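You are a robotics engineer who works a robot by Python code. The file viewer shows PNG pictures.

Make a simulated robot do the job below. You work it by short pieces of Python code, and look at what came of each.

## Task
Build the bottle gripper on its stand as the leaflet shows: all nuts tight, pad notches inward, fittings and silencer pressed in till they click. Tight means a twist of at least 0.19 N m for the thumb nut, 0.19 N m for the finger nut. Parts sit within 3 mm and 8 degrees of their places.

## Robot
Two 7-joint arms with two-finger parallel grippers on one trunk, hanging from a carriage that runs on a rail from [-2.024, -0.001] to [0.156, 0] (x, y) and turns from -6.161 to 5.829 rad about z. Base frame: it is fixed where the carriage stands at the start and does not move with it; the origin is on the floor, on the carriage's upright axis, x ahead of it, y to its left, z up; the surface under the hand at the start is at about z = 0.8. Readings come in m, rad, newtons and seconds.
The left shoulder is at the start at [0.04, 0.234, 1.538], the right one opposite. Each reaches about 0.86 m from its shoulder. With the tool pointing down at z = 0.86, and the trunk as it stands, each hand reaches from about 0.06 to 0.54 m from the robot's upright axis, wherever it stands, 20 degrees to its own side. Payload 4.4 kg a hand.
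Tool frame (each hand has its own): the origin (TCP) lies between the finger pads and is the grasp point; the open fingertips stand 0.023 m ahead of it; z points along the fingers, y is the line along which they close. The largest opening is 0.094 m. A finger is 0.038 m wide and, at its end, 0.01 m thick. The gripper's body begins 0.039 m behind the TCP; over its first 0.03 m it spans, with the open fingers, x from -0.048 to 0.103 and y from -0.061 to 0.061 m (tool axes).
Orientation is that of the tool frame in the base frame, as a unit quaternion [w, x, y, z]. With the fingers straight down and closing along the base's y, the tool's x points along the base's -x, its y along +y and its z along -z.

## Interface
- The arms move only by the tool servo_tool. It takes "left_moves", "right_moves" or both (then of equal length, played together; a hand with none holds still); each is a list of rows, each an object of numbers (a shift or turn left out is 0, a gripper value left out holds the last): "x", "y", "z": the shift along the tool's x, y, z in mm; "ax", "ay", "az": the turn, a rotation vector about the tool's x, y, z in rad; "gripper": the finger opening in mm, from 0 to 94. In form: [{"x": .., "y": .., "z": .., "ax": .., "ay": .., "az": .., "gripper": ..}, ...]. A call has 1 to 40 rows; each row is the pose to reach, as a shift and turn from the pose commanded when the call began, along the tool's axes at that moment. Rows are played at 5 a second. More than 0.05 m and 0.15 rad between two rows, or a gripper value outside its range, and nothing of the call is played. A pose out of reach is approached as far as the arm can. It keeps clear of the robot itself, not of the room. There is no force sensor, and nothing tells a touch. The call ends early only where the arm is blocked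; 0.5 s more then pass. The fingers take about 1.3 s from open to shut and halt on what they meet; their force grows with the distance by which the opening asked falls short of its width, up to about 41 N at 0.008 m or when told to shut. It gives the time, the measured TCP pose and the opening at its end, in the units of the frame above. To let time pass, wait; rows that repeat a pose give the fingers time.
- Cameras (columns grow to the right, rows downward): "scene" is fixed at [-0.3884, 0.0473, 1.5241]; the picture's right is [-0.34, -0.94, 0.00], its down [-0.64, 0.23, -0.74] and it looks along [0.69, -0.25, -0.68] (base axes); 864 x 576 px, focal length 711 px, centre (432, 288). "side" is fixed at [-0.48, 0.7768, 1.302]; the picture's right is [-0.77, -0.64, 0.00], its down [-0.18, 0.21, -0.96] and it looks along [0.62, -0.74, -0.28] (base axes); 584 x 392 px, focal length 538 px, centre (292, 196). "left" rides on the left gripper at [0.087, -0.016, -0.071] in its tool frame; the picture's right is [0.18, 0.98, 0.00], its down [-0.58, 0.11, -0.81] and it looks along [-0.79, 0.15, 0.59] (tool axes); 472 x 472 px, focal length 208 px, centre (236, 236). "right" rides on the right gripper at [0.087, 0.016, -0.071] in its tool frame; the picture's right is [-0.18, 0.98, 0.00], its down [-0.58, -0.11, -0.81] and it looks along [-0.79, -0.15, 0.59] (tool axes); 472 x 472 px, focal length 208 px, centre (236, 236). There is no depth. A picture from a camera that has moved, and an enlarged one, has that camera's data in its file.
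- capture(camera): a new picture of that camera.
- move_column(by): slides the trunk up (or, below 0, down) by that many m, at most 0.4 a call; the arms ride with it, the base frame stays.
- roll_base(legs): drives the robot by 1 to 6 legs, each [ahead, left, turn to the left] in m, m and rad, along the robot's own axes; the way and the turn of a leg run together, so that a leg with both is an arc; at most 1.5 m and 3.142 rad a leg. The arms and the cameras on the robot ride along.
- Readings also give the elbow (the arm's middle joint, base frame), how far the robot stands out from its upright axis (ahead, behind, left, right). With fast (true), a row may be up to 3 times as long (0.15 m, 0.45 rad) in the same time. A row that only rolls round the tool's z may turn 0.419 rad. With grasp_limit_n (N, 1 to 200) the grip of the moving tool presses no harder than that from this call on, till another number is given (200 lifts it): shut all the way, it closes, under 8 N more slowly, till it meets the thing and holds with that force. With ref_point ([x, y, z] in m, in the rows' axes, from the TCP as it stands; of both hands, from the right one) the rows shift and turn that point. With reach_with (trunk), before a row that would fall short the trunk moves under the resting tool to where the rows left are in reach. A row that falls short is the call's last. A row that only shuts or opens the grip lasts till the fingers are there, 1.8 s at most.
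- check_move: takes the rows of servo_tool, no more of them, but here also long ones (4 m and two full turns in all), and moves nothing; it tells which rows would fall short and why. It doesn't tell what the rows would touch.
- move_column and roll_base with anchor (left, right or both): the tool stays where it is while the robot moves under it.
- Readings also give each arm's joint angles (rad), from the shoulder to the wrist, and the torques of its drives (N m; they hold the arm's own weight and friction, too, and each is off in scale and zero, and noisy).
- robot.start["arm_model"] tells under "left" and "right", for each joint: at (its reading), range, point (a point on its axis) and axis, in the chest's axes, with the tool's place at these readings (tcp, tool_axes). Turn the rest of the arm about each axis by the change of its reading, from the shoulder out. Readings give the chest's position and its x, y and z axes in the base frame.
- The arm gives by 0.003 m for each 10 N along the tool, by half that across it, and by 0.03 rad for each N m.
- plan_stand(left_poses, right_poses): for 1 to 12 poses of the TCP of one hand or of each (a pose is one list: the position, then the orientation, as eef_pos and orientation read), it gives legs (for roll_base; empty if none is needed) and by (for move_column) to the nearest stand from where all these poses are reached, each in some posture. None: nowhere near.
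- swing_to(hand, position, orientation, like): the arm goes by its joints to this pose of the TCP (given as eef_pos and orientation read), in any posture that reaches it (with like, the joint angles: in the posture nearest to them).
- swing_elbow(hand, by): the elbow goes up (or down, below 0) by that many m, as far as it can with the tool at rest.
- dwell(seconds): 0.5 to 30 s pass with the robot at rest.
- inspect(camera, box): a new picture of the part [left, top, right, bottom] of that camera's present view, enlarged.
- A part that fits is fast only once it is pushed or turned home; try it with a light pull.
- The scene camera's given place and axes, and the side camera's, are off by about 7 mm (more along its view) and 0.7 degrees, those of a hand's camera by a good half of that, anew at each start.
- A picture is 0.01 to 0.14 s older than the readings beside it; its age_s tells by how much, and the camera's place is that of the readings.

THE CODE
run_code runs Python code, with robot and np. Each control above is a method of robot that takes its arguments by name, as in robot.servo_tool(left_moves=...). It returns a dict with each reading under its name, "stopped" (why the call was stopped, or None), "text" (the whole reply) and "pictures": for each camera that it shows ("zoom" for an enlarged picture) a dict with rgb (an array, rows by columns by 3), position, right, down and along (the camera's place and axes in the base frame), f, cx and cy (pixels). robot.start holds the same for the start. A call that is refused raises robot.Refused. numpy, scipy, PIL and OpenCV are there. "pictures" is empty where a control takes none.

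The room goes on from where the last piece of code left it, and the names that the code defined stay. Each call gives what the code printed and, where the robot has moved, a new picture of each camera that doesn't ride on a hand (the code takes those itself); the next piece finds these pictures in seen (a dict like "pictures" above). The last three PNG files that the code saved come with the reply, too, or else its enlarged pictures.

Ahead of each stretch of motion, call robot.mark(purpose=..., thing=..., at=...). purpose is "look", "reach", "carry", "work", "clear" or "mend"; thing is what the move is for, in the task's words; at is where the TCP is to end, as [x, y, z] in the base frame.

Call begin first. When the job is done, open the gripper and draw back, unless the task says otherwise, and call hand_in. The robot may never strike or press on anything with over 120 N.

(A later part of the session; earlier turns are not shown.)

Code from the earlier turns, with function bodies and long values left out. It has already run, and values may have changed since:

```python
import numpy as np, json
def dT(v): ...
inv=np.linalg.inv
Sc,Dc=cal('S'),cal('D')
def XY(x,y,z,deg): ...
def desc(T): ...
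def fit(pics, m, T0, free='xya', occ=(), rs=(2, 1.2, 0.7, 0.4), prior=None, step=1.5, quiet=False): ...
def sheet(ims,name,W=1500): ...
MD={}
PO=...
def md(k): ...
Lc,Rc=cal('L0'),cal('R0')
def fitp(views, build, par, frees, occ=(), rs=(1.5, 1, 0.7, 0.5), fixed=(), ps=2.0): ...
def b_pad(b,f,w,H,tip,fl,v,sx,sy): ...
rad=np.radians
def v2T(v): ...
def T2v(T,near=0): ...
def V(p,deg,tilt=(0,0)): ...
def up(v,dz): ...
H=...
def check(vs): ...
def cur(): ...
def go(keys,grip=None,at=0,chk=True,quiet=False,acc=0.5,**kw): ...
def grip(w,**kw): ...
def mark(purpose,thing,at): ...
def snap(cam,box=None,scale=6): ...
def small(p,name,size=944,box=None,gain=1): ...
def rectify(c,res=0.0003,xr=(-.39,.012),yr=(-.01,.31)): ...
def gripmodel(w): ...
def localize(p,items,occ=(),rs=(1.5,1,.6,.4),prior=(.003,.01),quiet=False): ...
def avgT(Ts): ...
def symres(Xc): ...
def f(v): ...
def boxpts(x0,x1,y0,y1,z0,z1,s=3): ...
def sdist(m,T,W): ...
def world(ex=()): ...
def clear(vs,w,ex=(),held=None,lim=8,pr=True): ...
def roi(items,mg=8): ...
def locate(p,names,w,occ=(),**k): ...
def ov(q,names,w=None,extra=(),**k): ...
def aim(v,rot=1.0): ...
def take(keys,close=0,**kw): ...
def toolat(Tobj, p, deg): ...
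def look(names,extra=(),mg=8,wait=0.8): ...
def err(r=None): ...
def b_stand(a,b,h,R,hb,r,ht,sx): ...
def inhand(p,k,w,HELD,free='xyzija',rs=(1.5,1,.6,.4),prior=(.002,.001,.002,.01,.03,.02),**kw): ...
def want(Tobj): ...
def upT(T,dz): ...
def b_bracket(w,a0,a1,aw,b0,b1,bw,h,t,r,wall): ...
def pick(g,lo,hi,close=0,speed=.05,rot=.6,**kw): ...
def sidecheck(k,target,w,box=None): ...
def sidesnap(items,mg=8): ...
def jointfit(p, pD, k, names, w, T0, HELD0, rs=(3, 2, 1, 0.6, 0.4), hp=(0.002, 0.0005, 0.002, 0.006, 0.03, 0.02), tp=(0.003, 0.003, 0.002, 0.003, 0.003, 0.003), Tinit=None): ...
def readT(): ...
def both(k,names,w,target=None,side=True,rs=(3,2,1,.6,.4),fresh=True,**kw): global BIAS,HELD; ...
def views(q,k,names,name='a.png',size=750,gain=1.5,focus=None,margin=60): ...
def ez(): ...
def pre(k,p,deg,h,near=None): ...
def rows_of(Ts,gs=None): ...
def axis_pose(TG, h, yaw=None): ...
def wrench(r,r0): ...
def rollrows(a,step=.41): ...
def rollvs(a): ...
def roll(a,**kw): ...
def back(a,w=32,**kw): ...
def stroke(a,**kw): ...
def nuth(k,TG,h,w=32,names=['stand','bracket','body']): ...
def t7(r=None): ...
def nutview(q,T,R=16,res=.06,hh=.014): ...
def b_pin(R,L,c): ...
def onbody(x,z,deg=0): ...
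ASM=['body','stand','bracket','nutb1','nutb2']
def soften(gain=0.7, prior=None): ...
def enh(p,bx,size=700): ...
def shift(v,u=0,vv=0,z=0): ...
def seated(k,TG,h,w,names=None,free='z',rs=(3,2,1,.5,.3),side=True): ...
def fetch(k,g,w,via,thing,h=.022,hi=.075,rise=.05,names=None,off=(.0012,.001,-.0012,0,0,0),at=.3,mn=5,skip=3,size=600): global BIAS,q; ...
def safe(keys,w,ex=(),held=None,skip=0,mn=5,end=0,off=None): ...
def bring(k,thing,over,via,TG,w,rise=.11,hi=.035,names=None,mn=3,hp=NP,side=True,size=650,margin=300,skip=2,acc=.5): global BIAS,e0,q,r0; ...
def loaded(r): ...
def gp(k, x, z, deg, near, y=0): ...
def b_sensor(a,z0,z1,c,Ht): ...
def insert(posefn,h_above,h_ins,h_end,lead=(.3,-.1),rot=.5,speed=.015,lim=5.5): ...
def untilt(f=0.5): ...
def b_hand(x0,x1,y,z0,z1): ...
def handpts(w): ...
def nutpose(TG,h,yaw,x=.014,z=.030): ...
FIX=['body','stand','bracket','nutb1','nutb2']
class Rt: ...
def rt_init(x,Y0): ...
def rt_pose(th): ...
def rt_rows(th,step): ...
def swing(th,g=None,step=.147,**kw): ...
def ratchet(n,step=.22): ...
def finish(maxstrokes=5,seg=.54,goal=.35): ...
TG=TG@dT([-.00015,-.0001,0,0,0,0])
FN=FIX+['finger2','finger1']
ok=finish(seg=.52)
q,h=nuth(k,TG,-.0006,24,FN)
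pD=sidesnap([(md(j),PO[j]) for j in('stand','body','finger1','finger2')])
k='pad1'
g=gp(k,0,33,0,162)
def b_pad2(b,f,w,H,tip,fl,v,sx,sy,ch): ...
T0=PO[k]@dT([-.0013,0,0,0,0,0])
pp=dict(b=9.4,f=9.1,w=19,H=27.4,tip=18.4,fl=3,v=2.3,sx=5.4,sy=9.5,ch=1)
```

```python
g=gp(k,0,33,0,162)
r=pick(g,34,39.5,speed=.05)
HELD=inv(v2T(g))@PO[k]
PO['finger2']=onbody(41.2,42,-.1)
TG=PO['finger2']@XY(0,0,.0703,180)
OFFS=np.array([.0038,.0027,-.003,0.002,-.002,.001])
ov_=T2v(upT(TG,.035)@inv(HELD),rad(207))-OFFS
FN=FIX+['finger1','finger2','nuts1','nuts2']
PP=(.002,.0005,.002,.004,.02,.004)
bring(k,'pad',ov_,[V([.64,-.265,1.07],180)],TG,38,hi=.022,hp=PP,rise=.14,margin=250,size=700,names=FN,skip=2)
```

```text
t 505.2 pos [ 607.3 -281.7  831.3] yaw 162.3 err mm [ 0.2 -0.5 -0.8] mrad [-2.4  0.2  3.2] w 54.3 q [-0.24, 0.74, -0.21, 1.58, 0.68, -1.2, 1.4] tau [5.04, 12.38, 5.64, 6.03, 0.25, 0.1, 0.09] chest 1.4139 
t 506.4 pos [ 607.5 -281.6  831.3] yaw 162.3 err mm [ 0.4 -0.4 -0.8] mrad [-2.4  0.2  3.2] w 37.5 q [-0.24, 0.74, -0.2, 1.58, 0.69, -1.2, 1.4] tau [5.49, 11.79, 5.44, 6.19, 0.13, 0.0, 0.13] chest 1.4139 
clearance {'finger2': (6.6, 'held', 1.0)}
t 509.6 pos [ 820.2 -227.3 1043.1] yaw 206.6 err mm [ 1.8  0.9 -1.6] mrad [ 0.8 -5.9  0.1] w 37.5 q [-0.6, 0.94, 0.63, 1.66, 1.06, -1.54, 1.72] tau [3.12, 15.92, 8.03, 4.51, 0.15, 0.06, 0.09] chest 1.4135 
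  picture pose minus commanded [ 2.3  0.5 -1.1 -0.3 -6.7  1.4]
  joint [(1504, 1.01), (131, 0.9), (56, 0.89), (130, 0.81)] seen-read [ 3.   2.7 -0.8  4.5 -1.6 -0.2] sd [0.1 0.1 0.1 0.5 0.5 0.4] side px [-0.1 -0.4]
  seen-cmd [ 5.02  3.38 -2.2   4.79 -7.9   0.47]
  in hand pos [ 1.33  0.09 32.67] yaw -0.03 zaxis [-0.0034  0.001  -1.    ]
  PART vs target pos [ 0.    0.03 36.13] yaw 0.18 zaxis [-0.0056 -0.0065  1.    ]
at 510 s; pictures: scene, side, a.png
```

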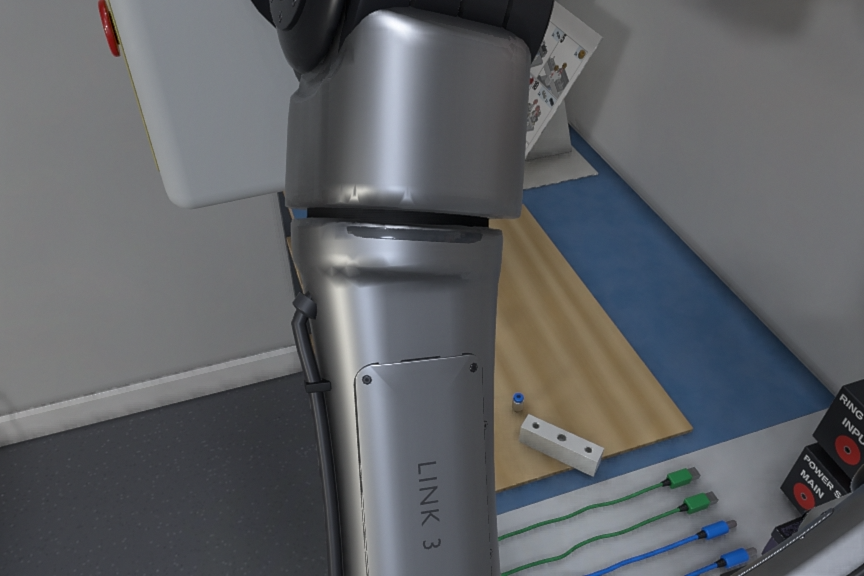

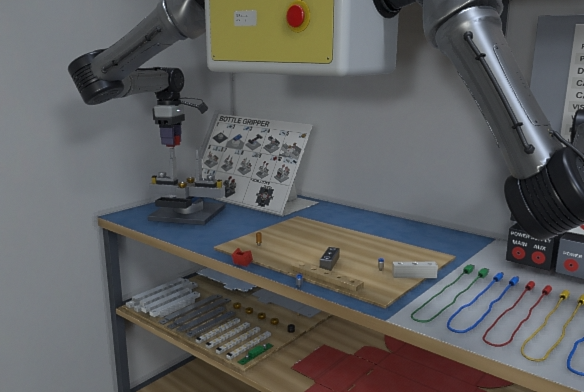

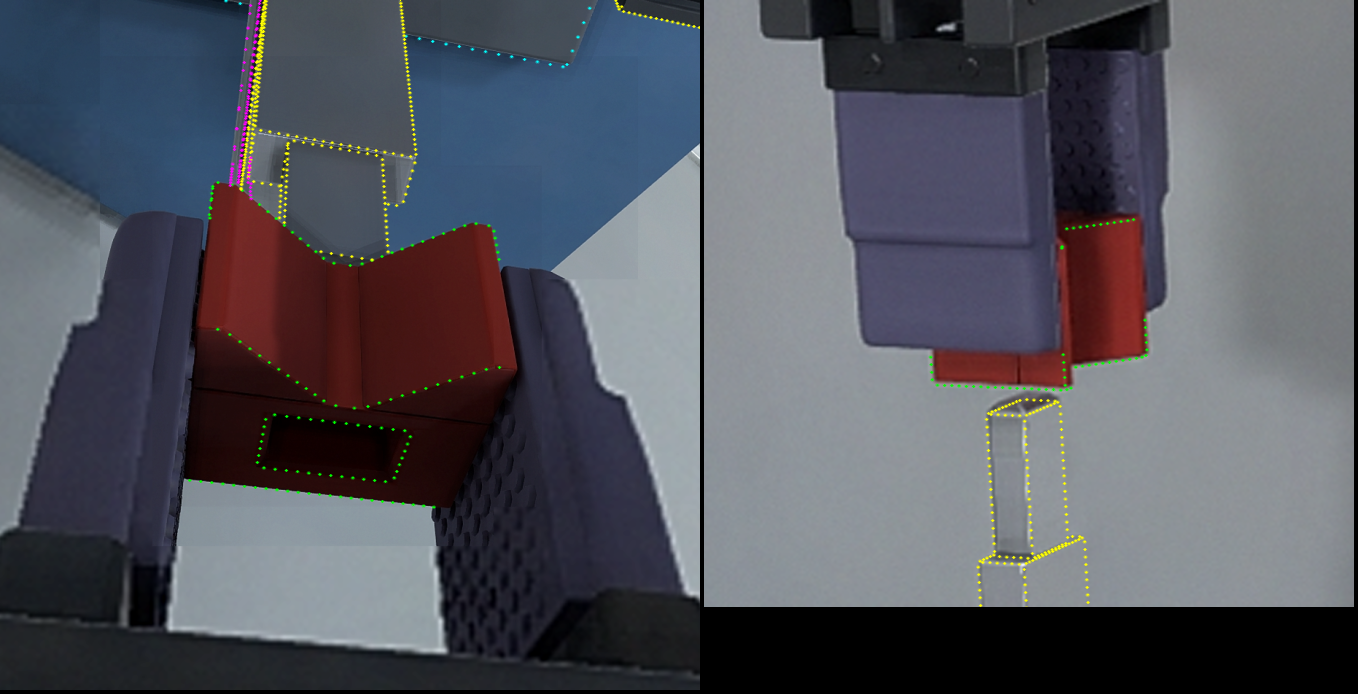

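```python
soften(.8);untilt(.7)
r=insert(lambda h:want(upT(TG,h)),.032,[.024],-.0015,speed=.018)
q=both(k,FN,38,target=TG,rs=(2,1,.6,.4),hp=(.001,.0005,.002,.004,.02,.004))
views(q,k,FN,focus=k,margin=150,size=550)
```

```text
F [ 0.2 -0.1 -0.5] dz -0.7
t 512.0 pos [ 818.3 -228.4 1007.1] yaw 206.5 err mm [-0.1 -0.3 -0.2] mrad [-0.6 -0.3 -0.9] w 37.5 q [-0.55, 0.92, 0.54, 1.6, 1.02, -1.48, 1.7] tau [2.44, 14.61, 6.91, 5.45, 0.63, 0.24, 0.11] chest 1.4136 
    F [3.3 1.  2.1] dz 1.2
  picture pose minus commanded [ 1.5 -0.2  0.6  1.7 -3.7 -2.4]
  joint [(1322, 1.04), (131, 0.6), (54, 0.32), (188, 0.49)] seen-read [ 4.4  2.7 -0.8  5.7  1.3 -0.5] sd [0.  0.1 0.1 0.4 0.4 0.3] side px [-0.  -0.5]
  seen-cmd [ 5.11  2.44 -0.58  6.23 -0.69 -2.11]
  in hand pos [ 1.22  0.09 32.87] yaw -0.04 zaxis [-0.0081  0.0007 -1.    ]
  PART vs target pos [-0.11  0.68  0.08] yaw 0.25 zaxis [-0.0024  0.0013  1.    ]
at 512 s; pictures: scene, side, a.png
```

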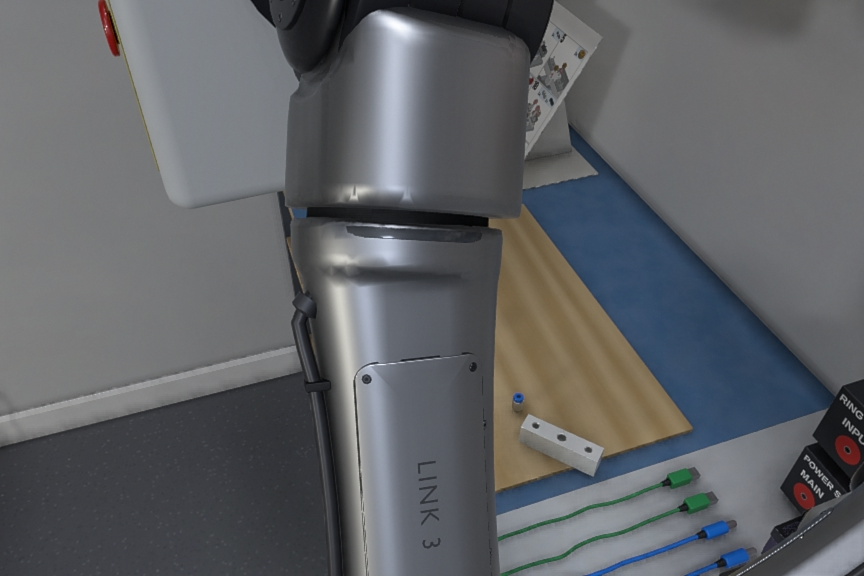

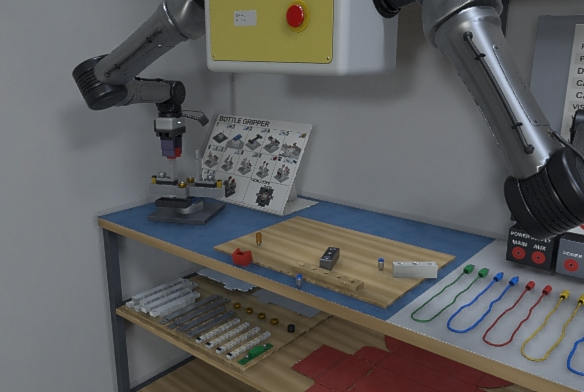

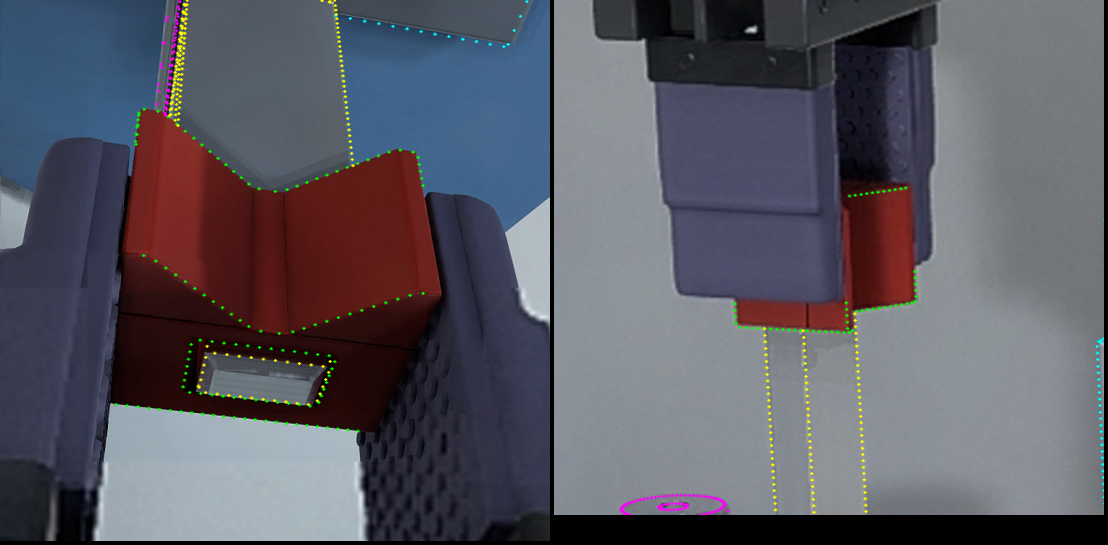

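```python
r=go([(up(cur(),-.001),.01)],chk=False,quiet=True);loaded(r)
mark('clear','pad',up(cur(),.05))
r=grip(54)
PO[k]=TG.copy();ASM.append(k)
k='pad2'
PO[k]=fit([Sc,Dc,Lc],MD['pad'],PO[k],'xyzija',rs=(1.2,.8,.5));print(desc(PO[k]))
g=gp(k,0,35,180,99)
H.off=np.array([.001,.001,-.002,0,0,0]);c=cur();c[4:]=0
keys=[(up(c,.05),.1,.02),(V([.62,-.2,1.055],160),.23,.08),(aim(gp(k,0,35+85,180,99)),.23,.04),(aim(gp(k,0,35+28,180,99)),.1)]
safe(keys,54,ex=[k],skip=2,mn=4);clear([gp(k,0,63,180,99),g],54,lim=12)
mark('reach','pad',g)
r=go(keys,grasp_limit_n=200)
BIAS=np.array([.001,.001,-.0007,0,0,0])
q=both(None,[k,'sil'],54,rs=(4,3,2,1,.6,.4));print('  in tool',desc(inv(H.seen)@PO[k]))
views(q,None,[k,'sil'],size=600,focus=k,margin=250)
```

```text
F [0.4 2.6 8. ] dz 2.1
t 513.3 pos [ 819.6 -227.4 1004.5] yaw 206.5 err mm [ 1.2  0.7 -1.8] mrad [-0.6 -2.2 -1.4] w 54.0 q [-0.55, 0.91, 0.54, 1.59, 1.01, -1.48, 1.7] tau [2.6, 16.21, 7.98, 4.98, 0.13, 0.02, 0.17] chest 1.4134 
  fit n [223, 219, 227] med px 0.35 inl 0.95 d [ 0.33 -0.02 -0.04  0.43  1.31 -0.94]
pos [381.19 -74.83 800.08] yaw -81.27 zaxis [-0.0515  0.3075  0.9502]
clearance {}
clearance {'pad2': (8.0, 'finger', 0.33), 'table': (7.3, 'finger', 1.0), 'board': (8.0, 'finger', 1.0)}
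t 517.6 pos [376.9 -56.1 860.1] yaw 98.7 err mm [-0.   0.4 -1.8] mrad [-1.  -4.1  4.1] w 54.0 q [-0.89, 0.49, -0.45, 2.12, -0.36, -0.93, 0.96] tau [-6.26, 2.82, -0.17, 7.33, 0.0, 0.26, 0.1] chest 1.4125 
  picture pose minus commanded [-0.9 -0.  -2.1  1.  -3.4  3.9]
  joint [(259, 0.46)] seen-read [ 1.2  1.7 -0.7  0.8 -0.2 -2.8] sd [0.1 0.2 0.2 1.1 1.6 2.2] side px [0. 0.]
  seen-cmd [ 0.75  1.88 -2.62  0.77 -3.98  1.19]
  in tool pos [-0.82  0.23 62.69] yaw -179.94 zaxis [-0.0037 -0.0018 -1.    ]
at 518 s; pictures: scene, side, a.png
```

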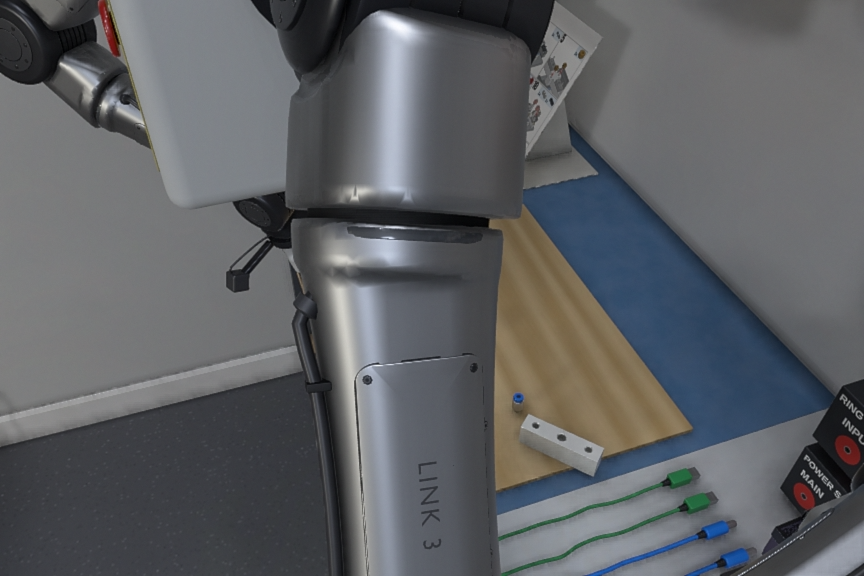

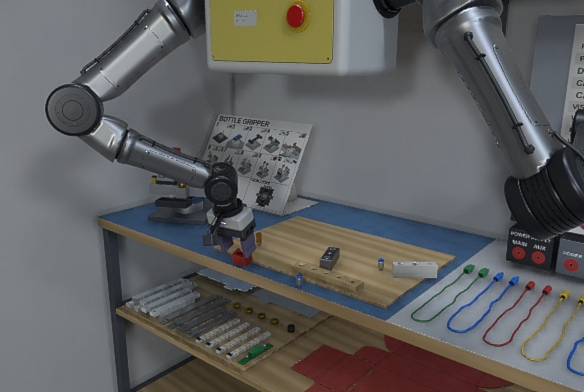

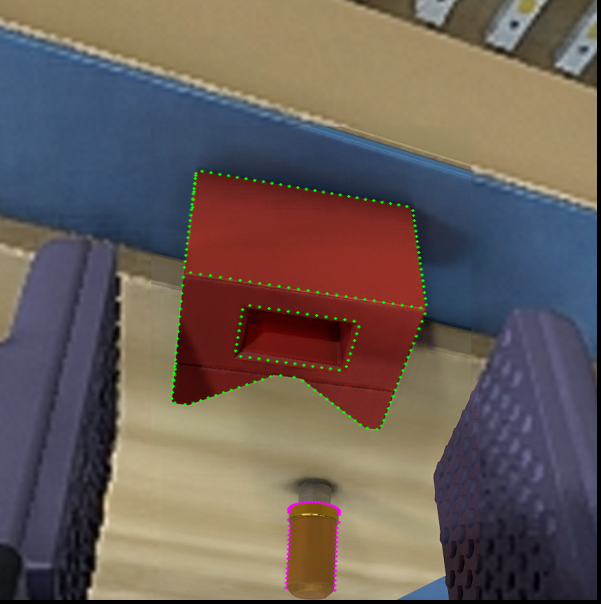

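```python
import inspect
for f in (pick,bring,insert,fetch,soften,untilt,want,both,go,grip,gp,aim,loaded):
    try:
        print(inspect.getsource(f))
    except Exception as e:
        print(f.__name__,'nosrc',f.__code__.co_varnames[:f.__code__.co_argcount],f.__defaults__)
print(cur(),k,g)
import os;print(os.getcwd(),os.listdir('.'))
from PIL import Image
Image.fromarray(robot.capture(camera='left')['pictures']['left']['rgb']).save('a.png')
```

```text
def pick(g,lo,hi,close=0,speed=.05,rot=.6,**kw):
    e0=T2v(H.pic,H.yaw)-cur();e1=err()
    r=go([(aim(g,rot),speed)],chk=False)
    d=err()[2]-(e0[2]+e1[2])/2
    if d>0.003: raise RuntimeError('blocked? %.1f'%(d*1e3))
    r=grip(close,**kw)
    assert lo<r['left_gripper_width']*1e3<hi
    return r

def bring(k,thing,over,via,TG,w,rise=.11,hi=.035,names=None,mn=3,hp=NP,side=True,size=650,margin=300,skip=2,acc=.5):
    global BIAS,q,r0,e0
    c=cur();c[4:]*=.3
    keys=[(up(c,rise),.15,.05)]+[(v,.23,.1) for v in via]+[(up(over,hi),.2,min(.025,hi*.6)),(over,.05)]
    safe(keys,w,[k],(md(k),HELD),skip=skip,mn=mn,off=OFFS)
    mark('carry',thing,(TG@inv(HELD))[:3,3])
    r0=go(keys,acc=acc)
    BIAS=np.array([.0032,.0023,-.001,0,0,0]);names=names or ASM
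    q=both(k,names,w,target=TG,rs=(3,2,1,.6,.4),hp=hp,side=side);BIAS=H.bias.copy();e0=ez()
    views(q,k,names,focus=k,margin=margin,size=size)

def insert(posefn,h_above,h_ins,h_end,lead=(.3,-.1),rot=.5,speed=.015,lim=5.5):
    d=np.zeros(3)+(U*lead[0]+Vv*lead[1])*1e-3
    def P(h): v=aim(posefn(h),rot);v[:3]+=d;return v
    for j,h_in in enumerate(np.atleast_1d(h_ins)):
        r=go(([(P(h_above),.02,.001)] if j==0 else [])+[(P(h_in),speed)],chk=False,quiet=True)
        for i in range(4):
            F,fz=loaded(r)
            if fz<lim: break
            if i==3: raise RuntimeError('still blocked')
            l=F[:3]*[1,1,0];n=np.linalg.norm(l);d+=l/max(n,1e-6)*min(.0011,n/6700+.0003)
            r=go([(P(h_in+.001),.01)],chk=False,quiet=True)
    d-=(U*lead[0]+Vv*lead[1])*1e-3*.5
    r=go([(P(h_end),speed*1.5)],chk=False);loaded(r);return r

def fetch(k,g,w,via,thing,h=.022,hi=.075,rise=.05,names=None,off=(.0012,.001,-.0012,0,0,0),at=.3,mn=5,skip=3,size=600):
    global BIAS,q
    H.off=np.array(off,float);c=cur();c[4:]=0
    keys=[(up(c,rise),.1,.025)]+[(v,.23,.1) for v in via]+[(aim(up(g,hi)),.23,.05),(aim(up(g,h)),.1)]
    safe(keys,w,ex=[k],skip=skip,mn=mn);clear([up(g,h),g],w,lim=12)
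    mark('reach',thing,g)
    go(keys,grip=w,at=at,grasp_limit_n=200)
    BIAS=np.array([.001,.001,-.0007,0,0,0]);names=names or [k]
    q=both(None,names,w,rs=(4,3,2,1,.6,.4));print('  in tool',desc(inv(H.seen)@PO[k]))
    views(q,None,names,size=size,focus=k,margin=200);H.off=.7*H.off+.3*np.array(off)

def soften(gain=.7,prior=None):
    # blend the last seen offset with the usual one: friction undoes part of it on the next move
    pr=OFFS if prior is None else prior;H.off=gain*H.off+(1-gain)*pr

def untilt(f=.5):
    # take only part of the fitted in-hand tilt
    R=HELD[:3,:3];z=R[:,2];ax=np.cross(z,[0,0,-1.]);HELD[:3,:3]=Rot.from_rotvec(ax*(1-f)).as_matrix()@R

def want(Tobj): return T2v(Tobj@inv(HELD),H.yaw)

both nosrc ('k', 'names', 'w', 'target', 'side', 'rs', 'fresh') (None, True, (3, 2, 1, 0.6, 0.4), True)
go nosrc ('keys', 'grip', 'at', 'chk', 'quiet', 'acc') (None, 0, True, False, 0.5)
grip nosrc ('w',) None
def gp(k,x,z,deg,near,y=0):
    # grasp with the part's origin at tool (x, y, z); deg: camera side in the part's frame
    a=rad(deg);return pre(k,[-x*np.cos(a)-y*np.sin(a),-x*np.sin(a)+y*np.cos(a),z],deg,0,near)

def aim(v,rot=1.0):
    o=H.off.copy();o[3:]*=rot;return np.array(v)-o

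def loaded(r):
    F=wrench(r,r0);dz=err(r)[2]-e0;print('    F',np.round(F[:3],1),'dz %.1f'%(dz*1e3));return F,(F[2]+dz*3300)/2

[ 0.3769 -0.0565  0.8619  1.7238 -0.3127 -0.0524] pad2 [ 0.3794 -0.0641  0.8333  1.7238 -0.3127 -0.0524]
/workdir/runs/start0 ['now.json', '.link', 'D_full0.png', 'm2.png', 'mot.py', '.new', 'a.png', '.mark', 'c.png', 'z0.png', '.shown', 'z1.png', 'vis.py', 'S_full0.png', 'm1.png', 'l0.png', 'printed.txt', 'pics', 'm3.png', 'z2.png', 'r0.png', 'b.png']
at 518 s; pictures: a.png
```

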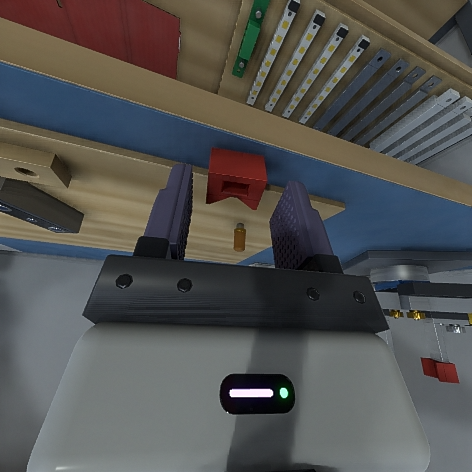

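```python
mark('reach','second pad',g)
r=pick(g,34,39.5)
HELD=inv(v2T(g))@PO[k]
print(desc(HELD))
TG=PO['finger1']@XY(0,0,.0703,180)
print('TG',desc(TG),'pad1',desc(PO['pad1']))
OFFS=np.array([.0036,.002,-.0025,.002,-.002,.001])
ov_=T2v(upT(TG,.035)@inv(HELD),rad(207))-OFFS
print(ov_,np.degrees(ov_[3:]))
Image.fromarray(robot.capture(camera='left')['pictures']['left']['rgb']).save('a.png')
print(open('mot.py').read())
```

```text
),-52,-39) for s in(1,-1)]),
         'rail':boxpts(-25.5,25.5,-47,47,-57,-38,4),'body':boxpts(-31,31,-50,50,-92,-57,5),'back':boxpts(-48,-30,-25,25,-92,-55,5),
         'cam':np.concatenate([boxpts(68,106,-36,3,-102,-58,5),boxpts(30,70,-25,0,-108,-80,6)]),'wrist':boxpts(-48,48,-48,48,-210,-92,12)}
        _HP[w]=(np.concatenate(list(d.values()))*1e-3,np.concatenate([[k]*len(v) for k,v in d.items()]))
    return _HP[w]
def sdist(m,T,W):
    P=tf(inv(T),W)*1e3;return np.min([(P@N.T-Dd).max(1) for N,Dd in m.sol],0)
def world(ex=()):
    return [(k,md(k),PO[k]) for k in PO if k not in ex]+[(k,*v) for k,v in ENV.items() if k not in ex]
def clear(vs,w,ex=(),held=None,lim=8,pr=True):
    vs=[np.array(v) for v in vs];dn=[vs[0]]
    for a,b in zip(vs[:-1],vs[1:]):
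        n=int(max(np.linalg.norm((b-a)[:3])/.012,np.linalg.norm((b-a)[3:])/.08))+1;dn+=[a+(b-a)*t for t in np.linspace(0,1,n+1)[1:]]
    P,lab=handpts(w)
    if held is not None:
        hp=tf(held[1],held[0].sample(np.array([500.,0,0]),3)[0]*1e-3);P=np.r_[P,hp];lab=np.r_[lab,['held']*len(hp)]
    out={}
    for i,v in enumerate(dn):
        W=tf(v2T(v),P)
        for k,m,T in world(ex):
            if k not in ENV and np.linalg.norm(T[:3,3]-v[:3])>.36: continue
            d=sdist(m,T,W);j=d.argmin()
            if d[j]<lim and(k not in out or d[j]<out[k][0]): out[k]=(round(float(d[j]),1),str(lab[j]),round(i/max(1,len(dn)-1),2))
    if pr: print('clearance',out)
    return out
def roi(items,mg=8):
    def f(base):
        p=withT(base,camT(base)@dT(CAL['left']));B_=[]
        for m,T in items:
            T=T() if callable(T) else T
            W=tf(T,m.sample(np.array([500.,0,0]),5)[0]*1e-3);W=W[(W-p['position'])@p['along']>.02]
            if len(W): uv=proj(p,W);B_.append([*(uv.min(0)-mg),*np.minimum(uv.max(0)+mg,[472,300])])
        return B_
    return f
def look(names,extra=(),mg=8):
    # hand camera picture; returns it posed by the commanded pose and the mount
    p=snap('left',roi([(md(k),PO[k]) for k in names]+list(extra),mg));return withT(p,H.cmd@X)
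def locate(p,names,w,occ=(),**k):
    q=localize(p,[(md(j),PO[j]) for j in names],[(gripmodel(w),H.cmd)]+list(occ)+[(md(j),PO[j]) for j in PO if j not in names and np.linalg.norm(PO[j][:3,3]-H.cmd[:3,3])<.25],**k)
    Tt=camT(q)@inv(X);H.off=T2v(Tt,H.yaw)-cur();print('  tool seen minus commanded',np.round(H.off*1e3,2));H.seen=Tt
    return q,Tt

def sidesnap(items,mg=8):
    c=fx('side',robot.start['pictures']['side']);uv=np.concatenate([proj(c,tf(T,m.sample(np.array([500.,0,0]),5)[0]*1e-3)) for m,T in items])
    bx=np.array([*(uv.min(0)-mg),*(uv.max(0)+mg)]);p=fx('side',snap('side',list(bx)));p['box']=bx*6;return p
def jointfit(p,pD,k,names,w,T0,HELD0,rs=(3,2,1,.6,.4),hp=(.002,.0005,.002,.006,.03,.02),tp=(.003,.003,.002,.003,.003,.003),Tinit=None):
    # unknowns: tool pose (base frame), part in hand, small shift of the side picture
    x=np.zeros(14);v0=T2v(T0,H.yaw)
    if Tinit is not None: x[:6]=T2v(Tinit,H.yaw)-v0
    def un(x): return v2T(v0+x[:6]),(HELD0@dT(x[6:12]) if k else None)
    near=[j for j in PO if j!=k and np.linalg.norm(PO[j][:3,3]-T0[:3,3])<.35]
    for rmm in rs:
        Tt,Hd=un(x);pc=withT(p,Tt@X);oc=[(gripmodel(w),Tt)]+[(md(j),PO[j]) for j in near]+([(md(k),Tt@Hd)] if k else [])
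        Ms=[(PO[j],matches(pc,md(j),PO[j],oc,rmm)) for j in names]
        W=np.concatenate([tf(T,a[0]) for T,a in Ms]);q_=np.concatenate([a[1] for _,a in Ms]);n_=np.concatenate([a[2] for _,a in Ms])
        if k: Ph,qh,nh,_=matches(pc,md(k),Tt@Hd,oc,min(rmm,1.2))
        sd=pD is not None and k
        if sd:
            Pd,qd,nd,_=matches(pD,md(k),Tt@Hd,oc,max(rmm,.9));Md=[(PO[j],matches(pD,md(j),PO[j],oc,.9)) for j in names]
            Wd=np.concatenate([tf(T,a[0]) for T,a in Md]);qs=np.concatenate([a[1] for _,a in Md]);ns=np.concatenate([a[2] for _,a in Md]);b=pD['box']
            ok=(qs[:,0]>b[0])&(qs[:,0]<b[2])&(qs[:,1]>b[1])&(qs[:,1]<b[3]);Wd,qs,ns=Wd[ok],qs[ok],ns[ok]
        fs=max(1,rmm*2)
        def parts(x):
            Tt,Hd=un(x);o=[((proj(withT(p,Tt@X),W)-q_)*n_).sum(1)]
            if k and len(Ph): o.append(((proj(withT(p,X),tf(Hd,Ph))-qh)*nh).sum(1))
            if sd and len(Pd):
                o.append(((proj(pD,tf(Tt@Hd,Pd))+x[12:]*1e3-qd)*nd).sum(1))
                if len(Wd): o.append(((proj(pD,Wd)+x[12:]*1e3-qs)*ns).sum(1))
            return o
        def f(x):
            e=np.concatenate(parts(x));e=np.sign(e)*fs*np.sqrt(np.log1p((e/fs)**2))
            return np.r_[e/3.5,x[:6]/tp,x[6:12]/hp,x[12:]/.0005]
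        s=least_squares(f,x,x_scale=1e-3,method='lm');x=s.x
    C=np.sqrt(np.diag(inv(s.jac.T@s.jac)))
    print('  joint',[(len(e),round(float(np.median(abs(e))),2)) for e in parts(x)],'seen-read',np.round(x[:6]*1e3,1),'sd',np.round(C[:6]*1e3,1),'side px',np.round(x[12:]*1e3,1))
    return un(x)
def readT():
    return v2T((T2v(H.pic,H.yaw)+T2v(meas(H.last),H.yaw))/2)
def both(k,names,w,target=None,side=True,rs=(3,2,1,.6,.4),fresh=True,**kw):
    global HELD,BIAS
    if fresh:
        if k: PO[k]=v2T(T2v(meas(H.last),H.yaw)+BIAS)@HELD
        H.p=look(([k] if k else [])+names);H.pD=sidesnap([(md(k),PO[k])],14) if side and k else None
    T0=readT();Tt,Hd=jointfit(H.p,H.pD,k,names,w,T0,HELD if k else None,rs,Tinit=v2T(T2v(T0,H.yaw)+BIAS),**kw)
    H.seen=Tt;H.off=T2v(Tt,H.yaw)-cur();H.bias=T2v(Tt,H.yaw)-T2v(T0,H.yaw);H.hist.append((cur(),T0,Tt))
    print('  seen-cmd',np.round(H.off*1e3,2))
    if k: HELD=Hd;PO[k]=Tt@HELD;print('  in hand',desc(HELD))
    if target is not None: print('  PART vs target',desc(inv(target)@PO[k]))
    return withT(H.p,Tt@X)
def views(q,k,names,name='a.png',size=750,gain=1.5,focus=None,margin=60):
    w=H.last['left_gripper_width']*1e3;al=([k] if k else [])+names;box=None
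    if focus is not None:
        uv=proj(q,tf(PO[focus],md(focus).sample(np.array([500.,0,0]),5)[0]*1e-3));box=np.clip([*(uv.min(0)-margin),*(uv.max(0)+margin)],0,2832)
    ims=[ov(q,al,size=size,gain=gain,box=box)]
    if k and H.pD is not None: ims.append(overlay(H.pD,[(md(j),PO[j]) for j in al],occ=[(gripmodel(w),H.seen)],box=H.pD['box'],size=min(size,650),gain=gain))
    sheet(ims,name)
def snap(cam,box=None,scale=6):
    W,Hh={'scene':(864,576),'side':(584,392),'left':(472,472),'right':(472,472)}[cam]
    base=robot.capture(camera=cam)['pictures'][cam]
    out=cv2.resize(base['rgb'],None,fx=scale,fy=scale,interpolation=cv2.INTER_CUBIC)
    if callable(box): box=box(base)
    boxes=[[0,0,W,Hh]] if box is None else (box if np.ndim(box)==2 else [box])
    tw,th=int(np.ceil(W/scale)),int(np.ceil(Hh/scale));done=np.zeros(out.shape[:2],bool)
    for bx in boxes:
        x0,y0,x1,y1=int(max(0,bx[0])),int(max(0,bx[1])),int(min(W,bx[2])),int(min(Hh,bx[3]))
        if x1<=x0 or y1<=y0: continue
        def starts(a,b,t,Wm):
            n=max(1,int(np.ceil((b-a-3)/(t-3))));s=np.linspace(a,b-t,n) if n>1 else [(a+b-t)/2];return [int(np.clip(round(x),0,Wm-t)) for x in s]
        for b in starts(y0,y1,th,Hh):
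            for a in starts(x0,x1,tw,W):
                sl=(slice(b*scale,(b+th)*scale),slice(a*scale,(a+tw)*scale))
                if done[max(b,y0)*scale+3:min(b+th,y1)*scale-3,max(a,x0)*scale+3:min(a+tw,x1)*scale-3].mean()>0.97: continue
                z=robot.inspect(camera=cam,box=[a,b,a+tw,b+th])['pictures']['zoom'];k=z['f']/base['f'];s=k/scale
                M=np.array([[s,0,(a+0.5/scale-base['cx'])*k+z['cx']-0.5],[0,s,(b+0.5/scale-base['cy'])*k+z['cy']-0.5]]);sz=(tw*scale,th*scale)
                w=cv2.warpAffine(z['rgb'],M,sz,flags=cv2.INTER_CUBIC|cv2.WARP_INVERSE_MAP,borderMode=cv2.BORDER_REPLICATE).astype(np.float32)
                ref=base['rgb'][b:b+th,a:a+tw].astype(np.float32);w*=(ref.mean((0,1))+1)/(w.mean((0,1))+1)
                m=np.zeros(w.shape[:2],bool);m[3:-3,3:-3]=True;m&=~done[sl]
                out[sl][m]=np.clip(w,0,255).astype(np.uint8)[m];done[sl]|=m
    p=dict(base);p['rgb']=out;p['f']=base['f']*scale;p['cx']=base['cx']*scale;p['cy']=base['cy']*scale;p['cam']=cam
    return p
at 520 s; pictures: scene, side, a.png
```

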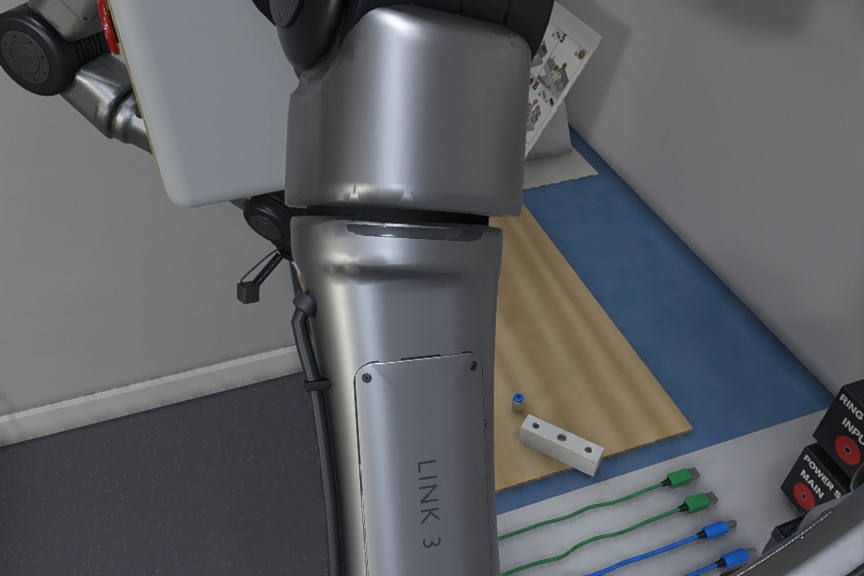

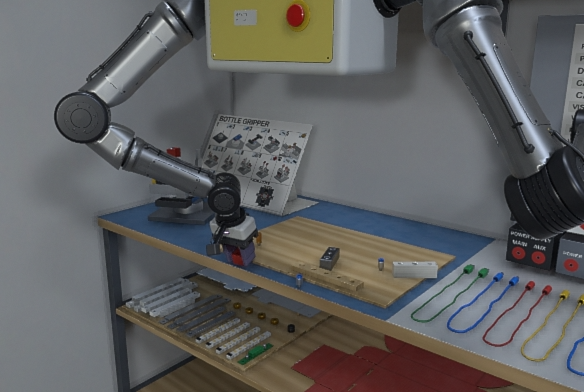

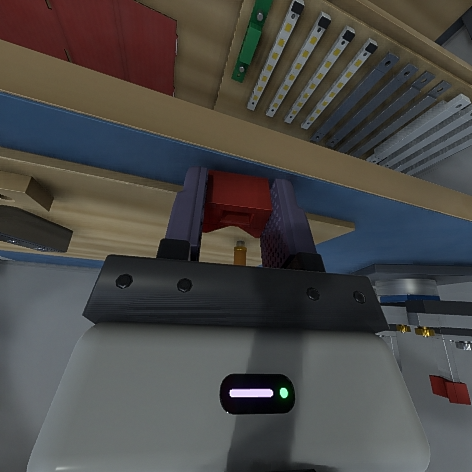

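```python
print(r['left_gripper_width'],desc(HELD))
print('TG',desc(TG),'| pad1',desc(PO['pad1']),'| f1',desc(PO['finger1']))
print(ov_,np.degrees(ov_[3:]))
s=open('mot.py').read();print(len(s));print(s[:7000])
c=cur();c[4:]*=.3
keys=[up(c,.10),V([.6,-.22,1.07],160),up(ov_,.022),ov_]
check(keys)
clear([cur()]+keys,38,ex=[k],held=(md(k),HELD),lim=15)
Image.fromarray(robot.capture(camera='left')['pictures']['left']['rgb']).save('a.png')
```

```text
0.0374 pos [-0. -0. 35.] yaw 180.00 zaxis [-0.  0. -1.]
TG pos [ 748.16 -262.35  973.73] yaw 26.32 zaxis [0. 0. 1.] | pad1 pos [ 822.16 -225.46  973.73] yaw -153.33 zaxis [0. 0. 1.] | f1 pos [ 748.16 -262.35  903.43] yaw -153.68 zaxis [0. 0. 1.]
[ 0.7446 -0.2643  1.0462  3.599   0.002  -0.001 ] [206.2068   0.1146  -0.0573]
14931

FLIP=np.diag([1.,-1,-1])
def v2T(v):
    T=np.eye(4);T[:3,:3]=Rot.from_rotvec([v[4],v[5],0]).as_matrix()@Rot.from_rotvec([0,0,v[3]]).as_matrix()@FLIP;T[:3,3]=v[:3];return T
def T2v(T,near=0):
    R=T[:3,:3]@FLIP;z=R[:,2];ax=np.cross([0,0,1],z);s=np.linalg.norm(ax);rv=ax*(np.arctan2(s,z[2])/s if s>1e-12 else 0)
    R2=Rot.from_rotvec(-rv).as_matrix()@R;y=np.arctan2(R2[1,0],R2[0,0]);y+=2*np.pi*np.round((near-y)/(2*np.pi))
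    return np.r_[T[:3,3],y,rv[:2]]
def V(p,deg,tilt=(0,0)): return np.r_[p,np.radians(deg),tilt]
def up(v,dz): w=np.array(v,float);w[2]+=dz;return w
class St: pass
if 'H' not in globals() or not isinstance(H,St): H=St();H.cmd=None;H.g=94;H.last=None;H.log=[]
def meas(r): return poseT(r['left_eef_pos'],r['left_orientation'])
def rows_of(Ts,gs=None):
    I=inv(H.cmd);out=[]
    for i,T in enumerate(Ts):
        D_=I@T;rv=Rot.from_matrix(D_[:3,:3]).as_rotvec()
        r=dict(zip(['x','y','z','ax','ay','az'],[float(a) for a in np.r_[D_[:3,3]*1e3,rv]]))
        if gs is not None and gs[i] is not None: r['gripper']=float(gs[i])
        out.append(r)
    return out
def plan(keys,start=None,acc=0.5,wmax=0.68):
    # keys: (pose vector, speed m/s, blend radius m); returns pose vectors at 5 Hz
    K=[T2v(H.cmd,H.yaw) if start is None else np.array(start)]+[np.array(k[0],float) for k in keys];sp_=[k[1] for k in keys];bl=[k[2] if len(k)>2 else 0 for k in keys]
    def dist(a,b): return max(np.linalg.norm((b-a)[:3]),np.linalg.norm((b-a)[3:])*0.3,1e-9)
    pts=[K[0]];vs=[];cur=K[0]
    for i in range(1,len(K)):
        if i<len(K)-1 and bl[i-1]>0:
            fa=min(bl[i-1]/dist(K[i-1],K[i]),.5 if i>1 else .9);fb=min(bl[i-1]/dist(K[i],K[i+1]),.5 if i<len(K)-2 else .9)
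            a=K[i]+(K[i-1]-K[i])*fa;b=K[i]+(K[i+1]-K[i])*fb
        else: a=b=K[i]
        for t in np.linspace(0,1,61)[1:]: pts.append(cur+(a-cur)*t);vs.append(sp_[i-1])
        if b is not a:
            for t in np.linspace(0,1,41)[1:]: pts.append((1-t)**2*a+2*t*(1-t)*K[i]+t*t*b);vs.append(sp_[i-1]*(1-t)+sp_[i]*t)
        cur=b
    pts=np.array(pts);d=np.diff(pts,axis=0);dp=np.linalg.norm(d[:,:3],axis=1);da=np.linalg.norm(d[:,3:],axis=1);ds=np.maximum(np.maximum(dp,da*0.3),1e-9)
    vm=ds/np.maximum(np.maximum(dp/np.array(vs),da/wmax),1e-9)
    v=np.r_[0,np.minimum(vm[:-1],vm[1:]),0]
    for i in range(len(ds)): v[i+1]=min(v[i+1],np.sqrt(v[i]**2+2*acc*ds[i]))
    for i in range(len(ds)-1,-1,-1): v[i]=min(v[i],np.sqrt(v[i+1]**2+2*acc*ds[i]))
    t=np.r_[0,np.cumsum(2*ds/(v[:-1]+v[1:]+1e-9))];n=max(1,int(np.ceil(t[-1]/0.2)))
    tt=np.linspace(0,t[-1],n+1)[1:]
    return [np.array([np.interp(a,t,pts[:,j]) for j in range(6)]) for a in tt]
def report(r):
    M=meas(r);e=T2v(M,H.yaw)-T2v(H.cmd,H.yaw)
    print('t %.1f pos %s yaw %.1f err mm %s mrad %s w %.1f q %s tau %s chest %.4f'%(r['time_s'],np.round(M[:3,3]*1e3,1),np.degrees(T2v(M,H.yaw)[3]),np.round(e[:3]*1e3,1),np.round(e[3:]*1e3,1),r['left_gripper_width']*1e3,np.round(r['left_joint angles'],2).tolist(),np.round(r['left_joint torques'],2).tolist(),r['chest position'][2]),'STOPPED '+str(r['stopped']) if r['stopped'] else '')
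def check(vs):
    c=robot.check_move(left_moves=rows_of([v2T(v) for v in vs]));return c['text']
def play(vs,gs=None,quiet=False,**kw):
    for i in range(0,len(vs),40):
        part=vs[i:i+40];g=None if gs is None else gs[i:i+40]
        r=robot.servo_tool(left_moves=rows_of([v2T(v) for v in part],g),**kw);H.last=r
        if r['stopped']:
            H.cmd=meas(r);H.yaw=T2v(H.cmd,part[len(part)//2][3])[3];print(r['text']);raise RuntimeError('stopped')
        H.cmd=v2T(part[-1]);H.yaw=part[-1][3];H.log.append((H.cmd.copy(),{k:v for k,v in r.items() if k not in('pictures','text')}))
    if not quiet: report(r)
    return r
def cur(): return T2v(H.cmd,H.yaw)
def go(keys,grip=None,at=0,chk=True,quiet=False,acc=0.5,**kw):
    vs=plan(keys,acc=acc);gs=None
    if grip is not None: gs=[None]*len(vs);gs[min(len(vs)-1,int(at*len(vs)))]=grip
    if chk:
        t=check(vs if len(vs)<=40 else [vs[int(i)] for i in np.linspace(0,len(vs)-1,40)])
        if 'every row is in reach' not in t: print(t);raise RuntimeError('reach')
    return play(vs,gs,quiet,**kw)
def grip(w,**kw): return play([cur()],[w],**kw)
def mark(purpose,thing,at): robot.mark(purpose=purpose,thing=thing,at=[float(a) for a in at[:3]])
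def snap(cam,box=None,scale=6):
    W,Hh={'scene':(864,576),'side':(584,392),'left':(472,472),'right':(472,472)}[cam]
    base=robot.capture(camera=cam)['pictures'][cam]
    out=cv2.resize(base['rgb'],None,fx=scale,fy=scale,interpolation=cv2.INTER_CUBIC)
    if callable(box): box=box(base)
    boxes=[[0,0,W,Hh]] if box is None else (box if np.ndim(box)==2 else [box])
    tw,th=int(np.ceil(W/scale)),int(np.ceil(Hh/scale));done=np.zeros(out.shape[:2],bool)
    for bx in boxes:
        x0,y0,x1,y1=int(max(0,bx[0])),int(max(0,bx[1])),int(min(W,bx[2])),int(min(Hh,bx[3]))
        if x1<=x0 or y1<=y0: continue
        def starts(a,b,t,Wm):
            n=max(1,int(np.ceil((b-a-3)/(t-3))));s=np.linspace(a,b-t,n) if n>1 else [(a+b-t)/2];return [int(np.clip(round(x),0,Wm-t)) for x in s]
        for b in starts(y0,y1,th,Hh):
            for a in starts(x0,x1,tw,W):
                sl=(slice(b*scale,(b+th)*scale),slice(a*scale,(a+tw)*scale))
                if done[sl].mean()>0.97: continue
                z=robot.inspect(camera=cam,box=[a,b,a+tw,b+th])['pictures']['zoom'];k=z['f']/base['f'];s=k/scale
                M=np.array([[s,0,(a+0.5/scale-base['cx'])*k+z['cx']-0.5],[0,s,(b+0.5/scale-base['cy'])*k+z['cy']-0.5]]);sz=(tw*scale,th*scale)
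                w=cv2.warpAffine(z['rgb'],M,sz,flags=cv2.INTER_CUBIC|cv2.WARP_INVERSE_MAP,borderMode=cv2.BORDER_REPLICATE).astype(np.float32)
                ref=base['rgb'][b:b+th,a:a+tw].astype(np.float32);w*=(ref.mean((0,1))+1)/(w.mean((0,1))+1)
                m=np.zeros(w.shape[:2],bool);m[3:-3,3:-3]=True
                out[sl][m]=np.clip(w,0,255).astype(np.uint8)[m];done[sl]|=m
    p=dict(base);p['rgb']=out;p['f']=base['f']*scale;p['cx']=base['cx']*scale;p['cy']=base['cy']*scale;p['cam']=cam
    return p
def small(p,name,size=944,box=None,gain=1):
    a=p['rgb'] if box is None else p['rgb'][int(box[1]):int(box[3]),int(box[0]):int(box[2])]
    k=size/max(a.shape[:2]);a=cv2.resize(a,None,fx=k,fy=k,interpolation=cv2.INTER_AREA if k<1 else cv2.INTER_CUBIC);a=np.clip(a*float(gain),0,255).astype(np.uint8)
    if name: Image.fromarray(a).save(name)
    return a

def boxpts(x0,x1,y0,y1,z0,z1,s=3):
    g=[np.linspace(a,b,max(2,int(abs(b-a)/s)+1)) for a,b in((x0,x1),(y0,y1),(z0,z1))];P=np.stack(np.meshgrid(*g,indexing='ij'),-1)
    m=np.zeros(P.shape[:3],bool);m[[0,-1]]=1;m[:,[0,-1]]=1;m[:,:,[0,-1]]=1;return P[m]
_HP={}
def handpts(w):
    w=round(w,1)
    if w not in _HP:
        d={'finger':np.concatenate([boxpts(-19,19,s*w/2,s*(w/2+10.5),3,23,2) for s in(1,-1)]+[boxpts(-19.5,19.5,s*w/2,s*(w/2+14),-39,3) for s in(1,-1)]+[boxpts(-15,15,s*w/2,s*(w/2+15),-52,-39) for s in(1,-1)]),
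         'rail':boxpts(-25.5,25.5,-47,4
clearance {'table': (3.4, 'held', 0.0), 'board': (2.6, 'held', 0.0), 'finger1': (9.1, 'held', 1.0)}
at 520 s; pictures: scene, side, a.png
```

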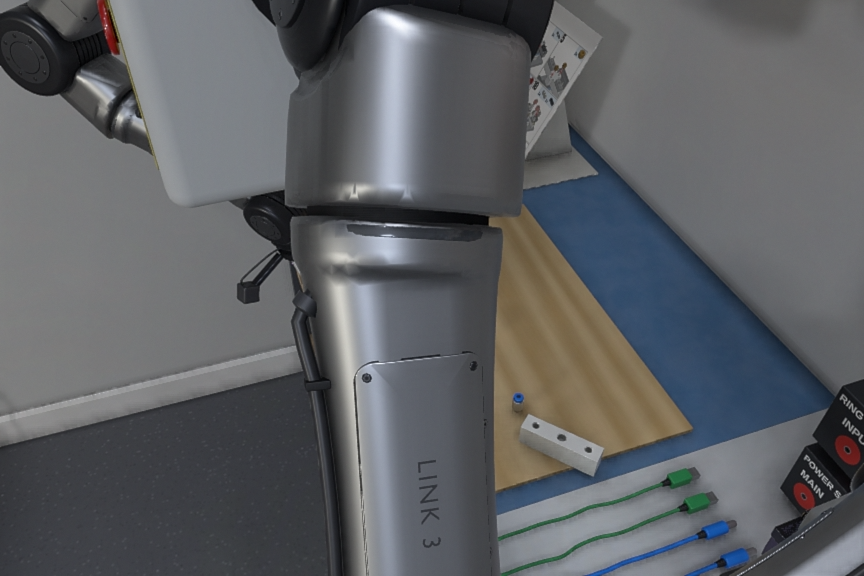

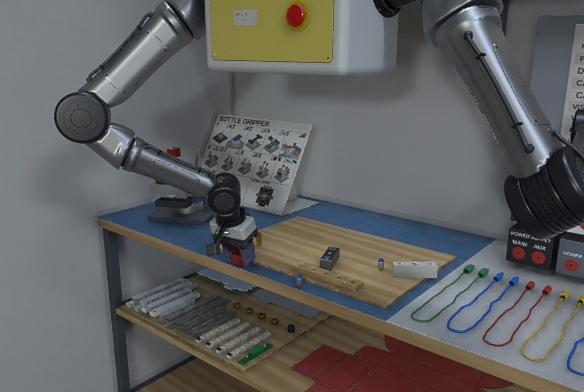

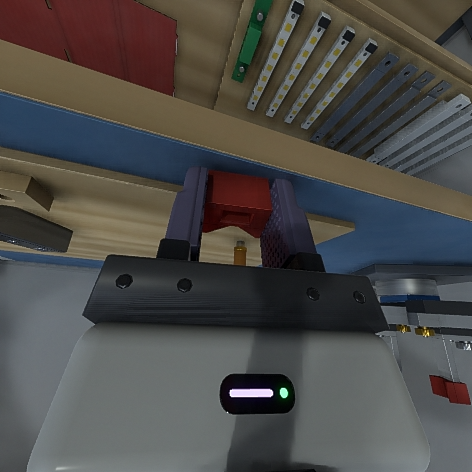

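```python
print(check(keys))
bring(k,'second pad',ov_,[V([.6,-.22,1.07],160)],TG,38,hi=.022,hp=PP,rise=.10,names=FN+['pad1'])
```

```text
every row is in reach
clearance {'finger1': (6.6, 'held', 1.0)}
t 524.8 pos [ 743.7 -263.3 1044.4] yaw 206.2 err mm [-0.9  1.  -1.8] mrad [ 0.6 -0.5  3.4] w 37.4 q [-0.44, 0.83, 0.52, 1.84, 0.93, -1.7, 1.87] tau [3.58, 14.84, 7.65, 5.9, 0.1, 0.03, 0.14] chest 1.4130 
  picture pose minus commanded [-0.1  0.7 -1.2  0.1 -2.7  1.8]
  joint [(1959, 0.9), (119, 0.87), (65, 0.47), (241, 0.76)] seen-read [ 4.3  1.1 -1.7  6.1  2.3 -0.4] sd [0.1 0.1 0.1 0.4 0.5 0.6] side px [ 0.1 -0.5]
  seen-cmd [ 3.86  1.99 -3.19  6.46  0.71  2.23]
  in hand pos [ 0.8   0.2  35.59] yaw 179.95 zaxis [-0.0204  0.001  -0.9998]
  PART vs target pos [-0.56  0.18 33.72] yaw 0.31 zaxis [ 0.0203 -0.0019  0.9998]
at 525 s; pictures: scene, side, a.png
```

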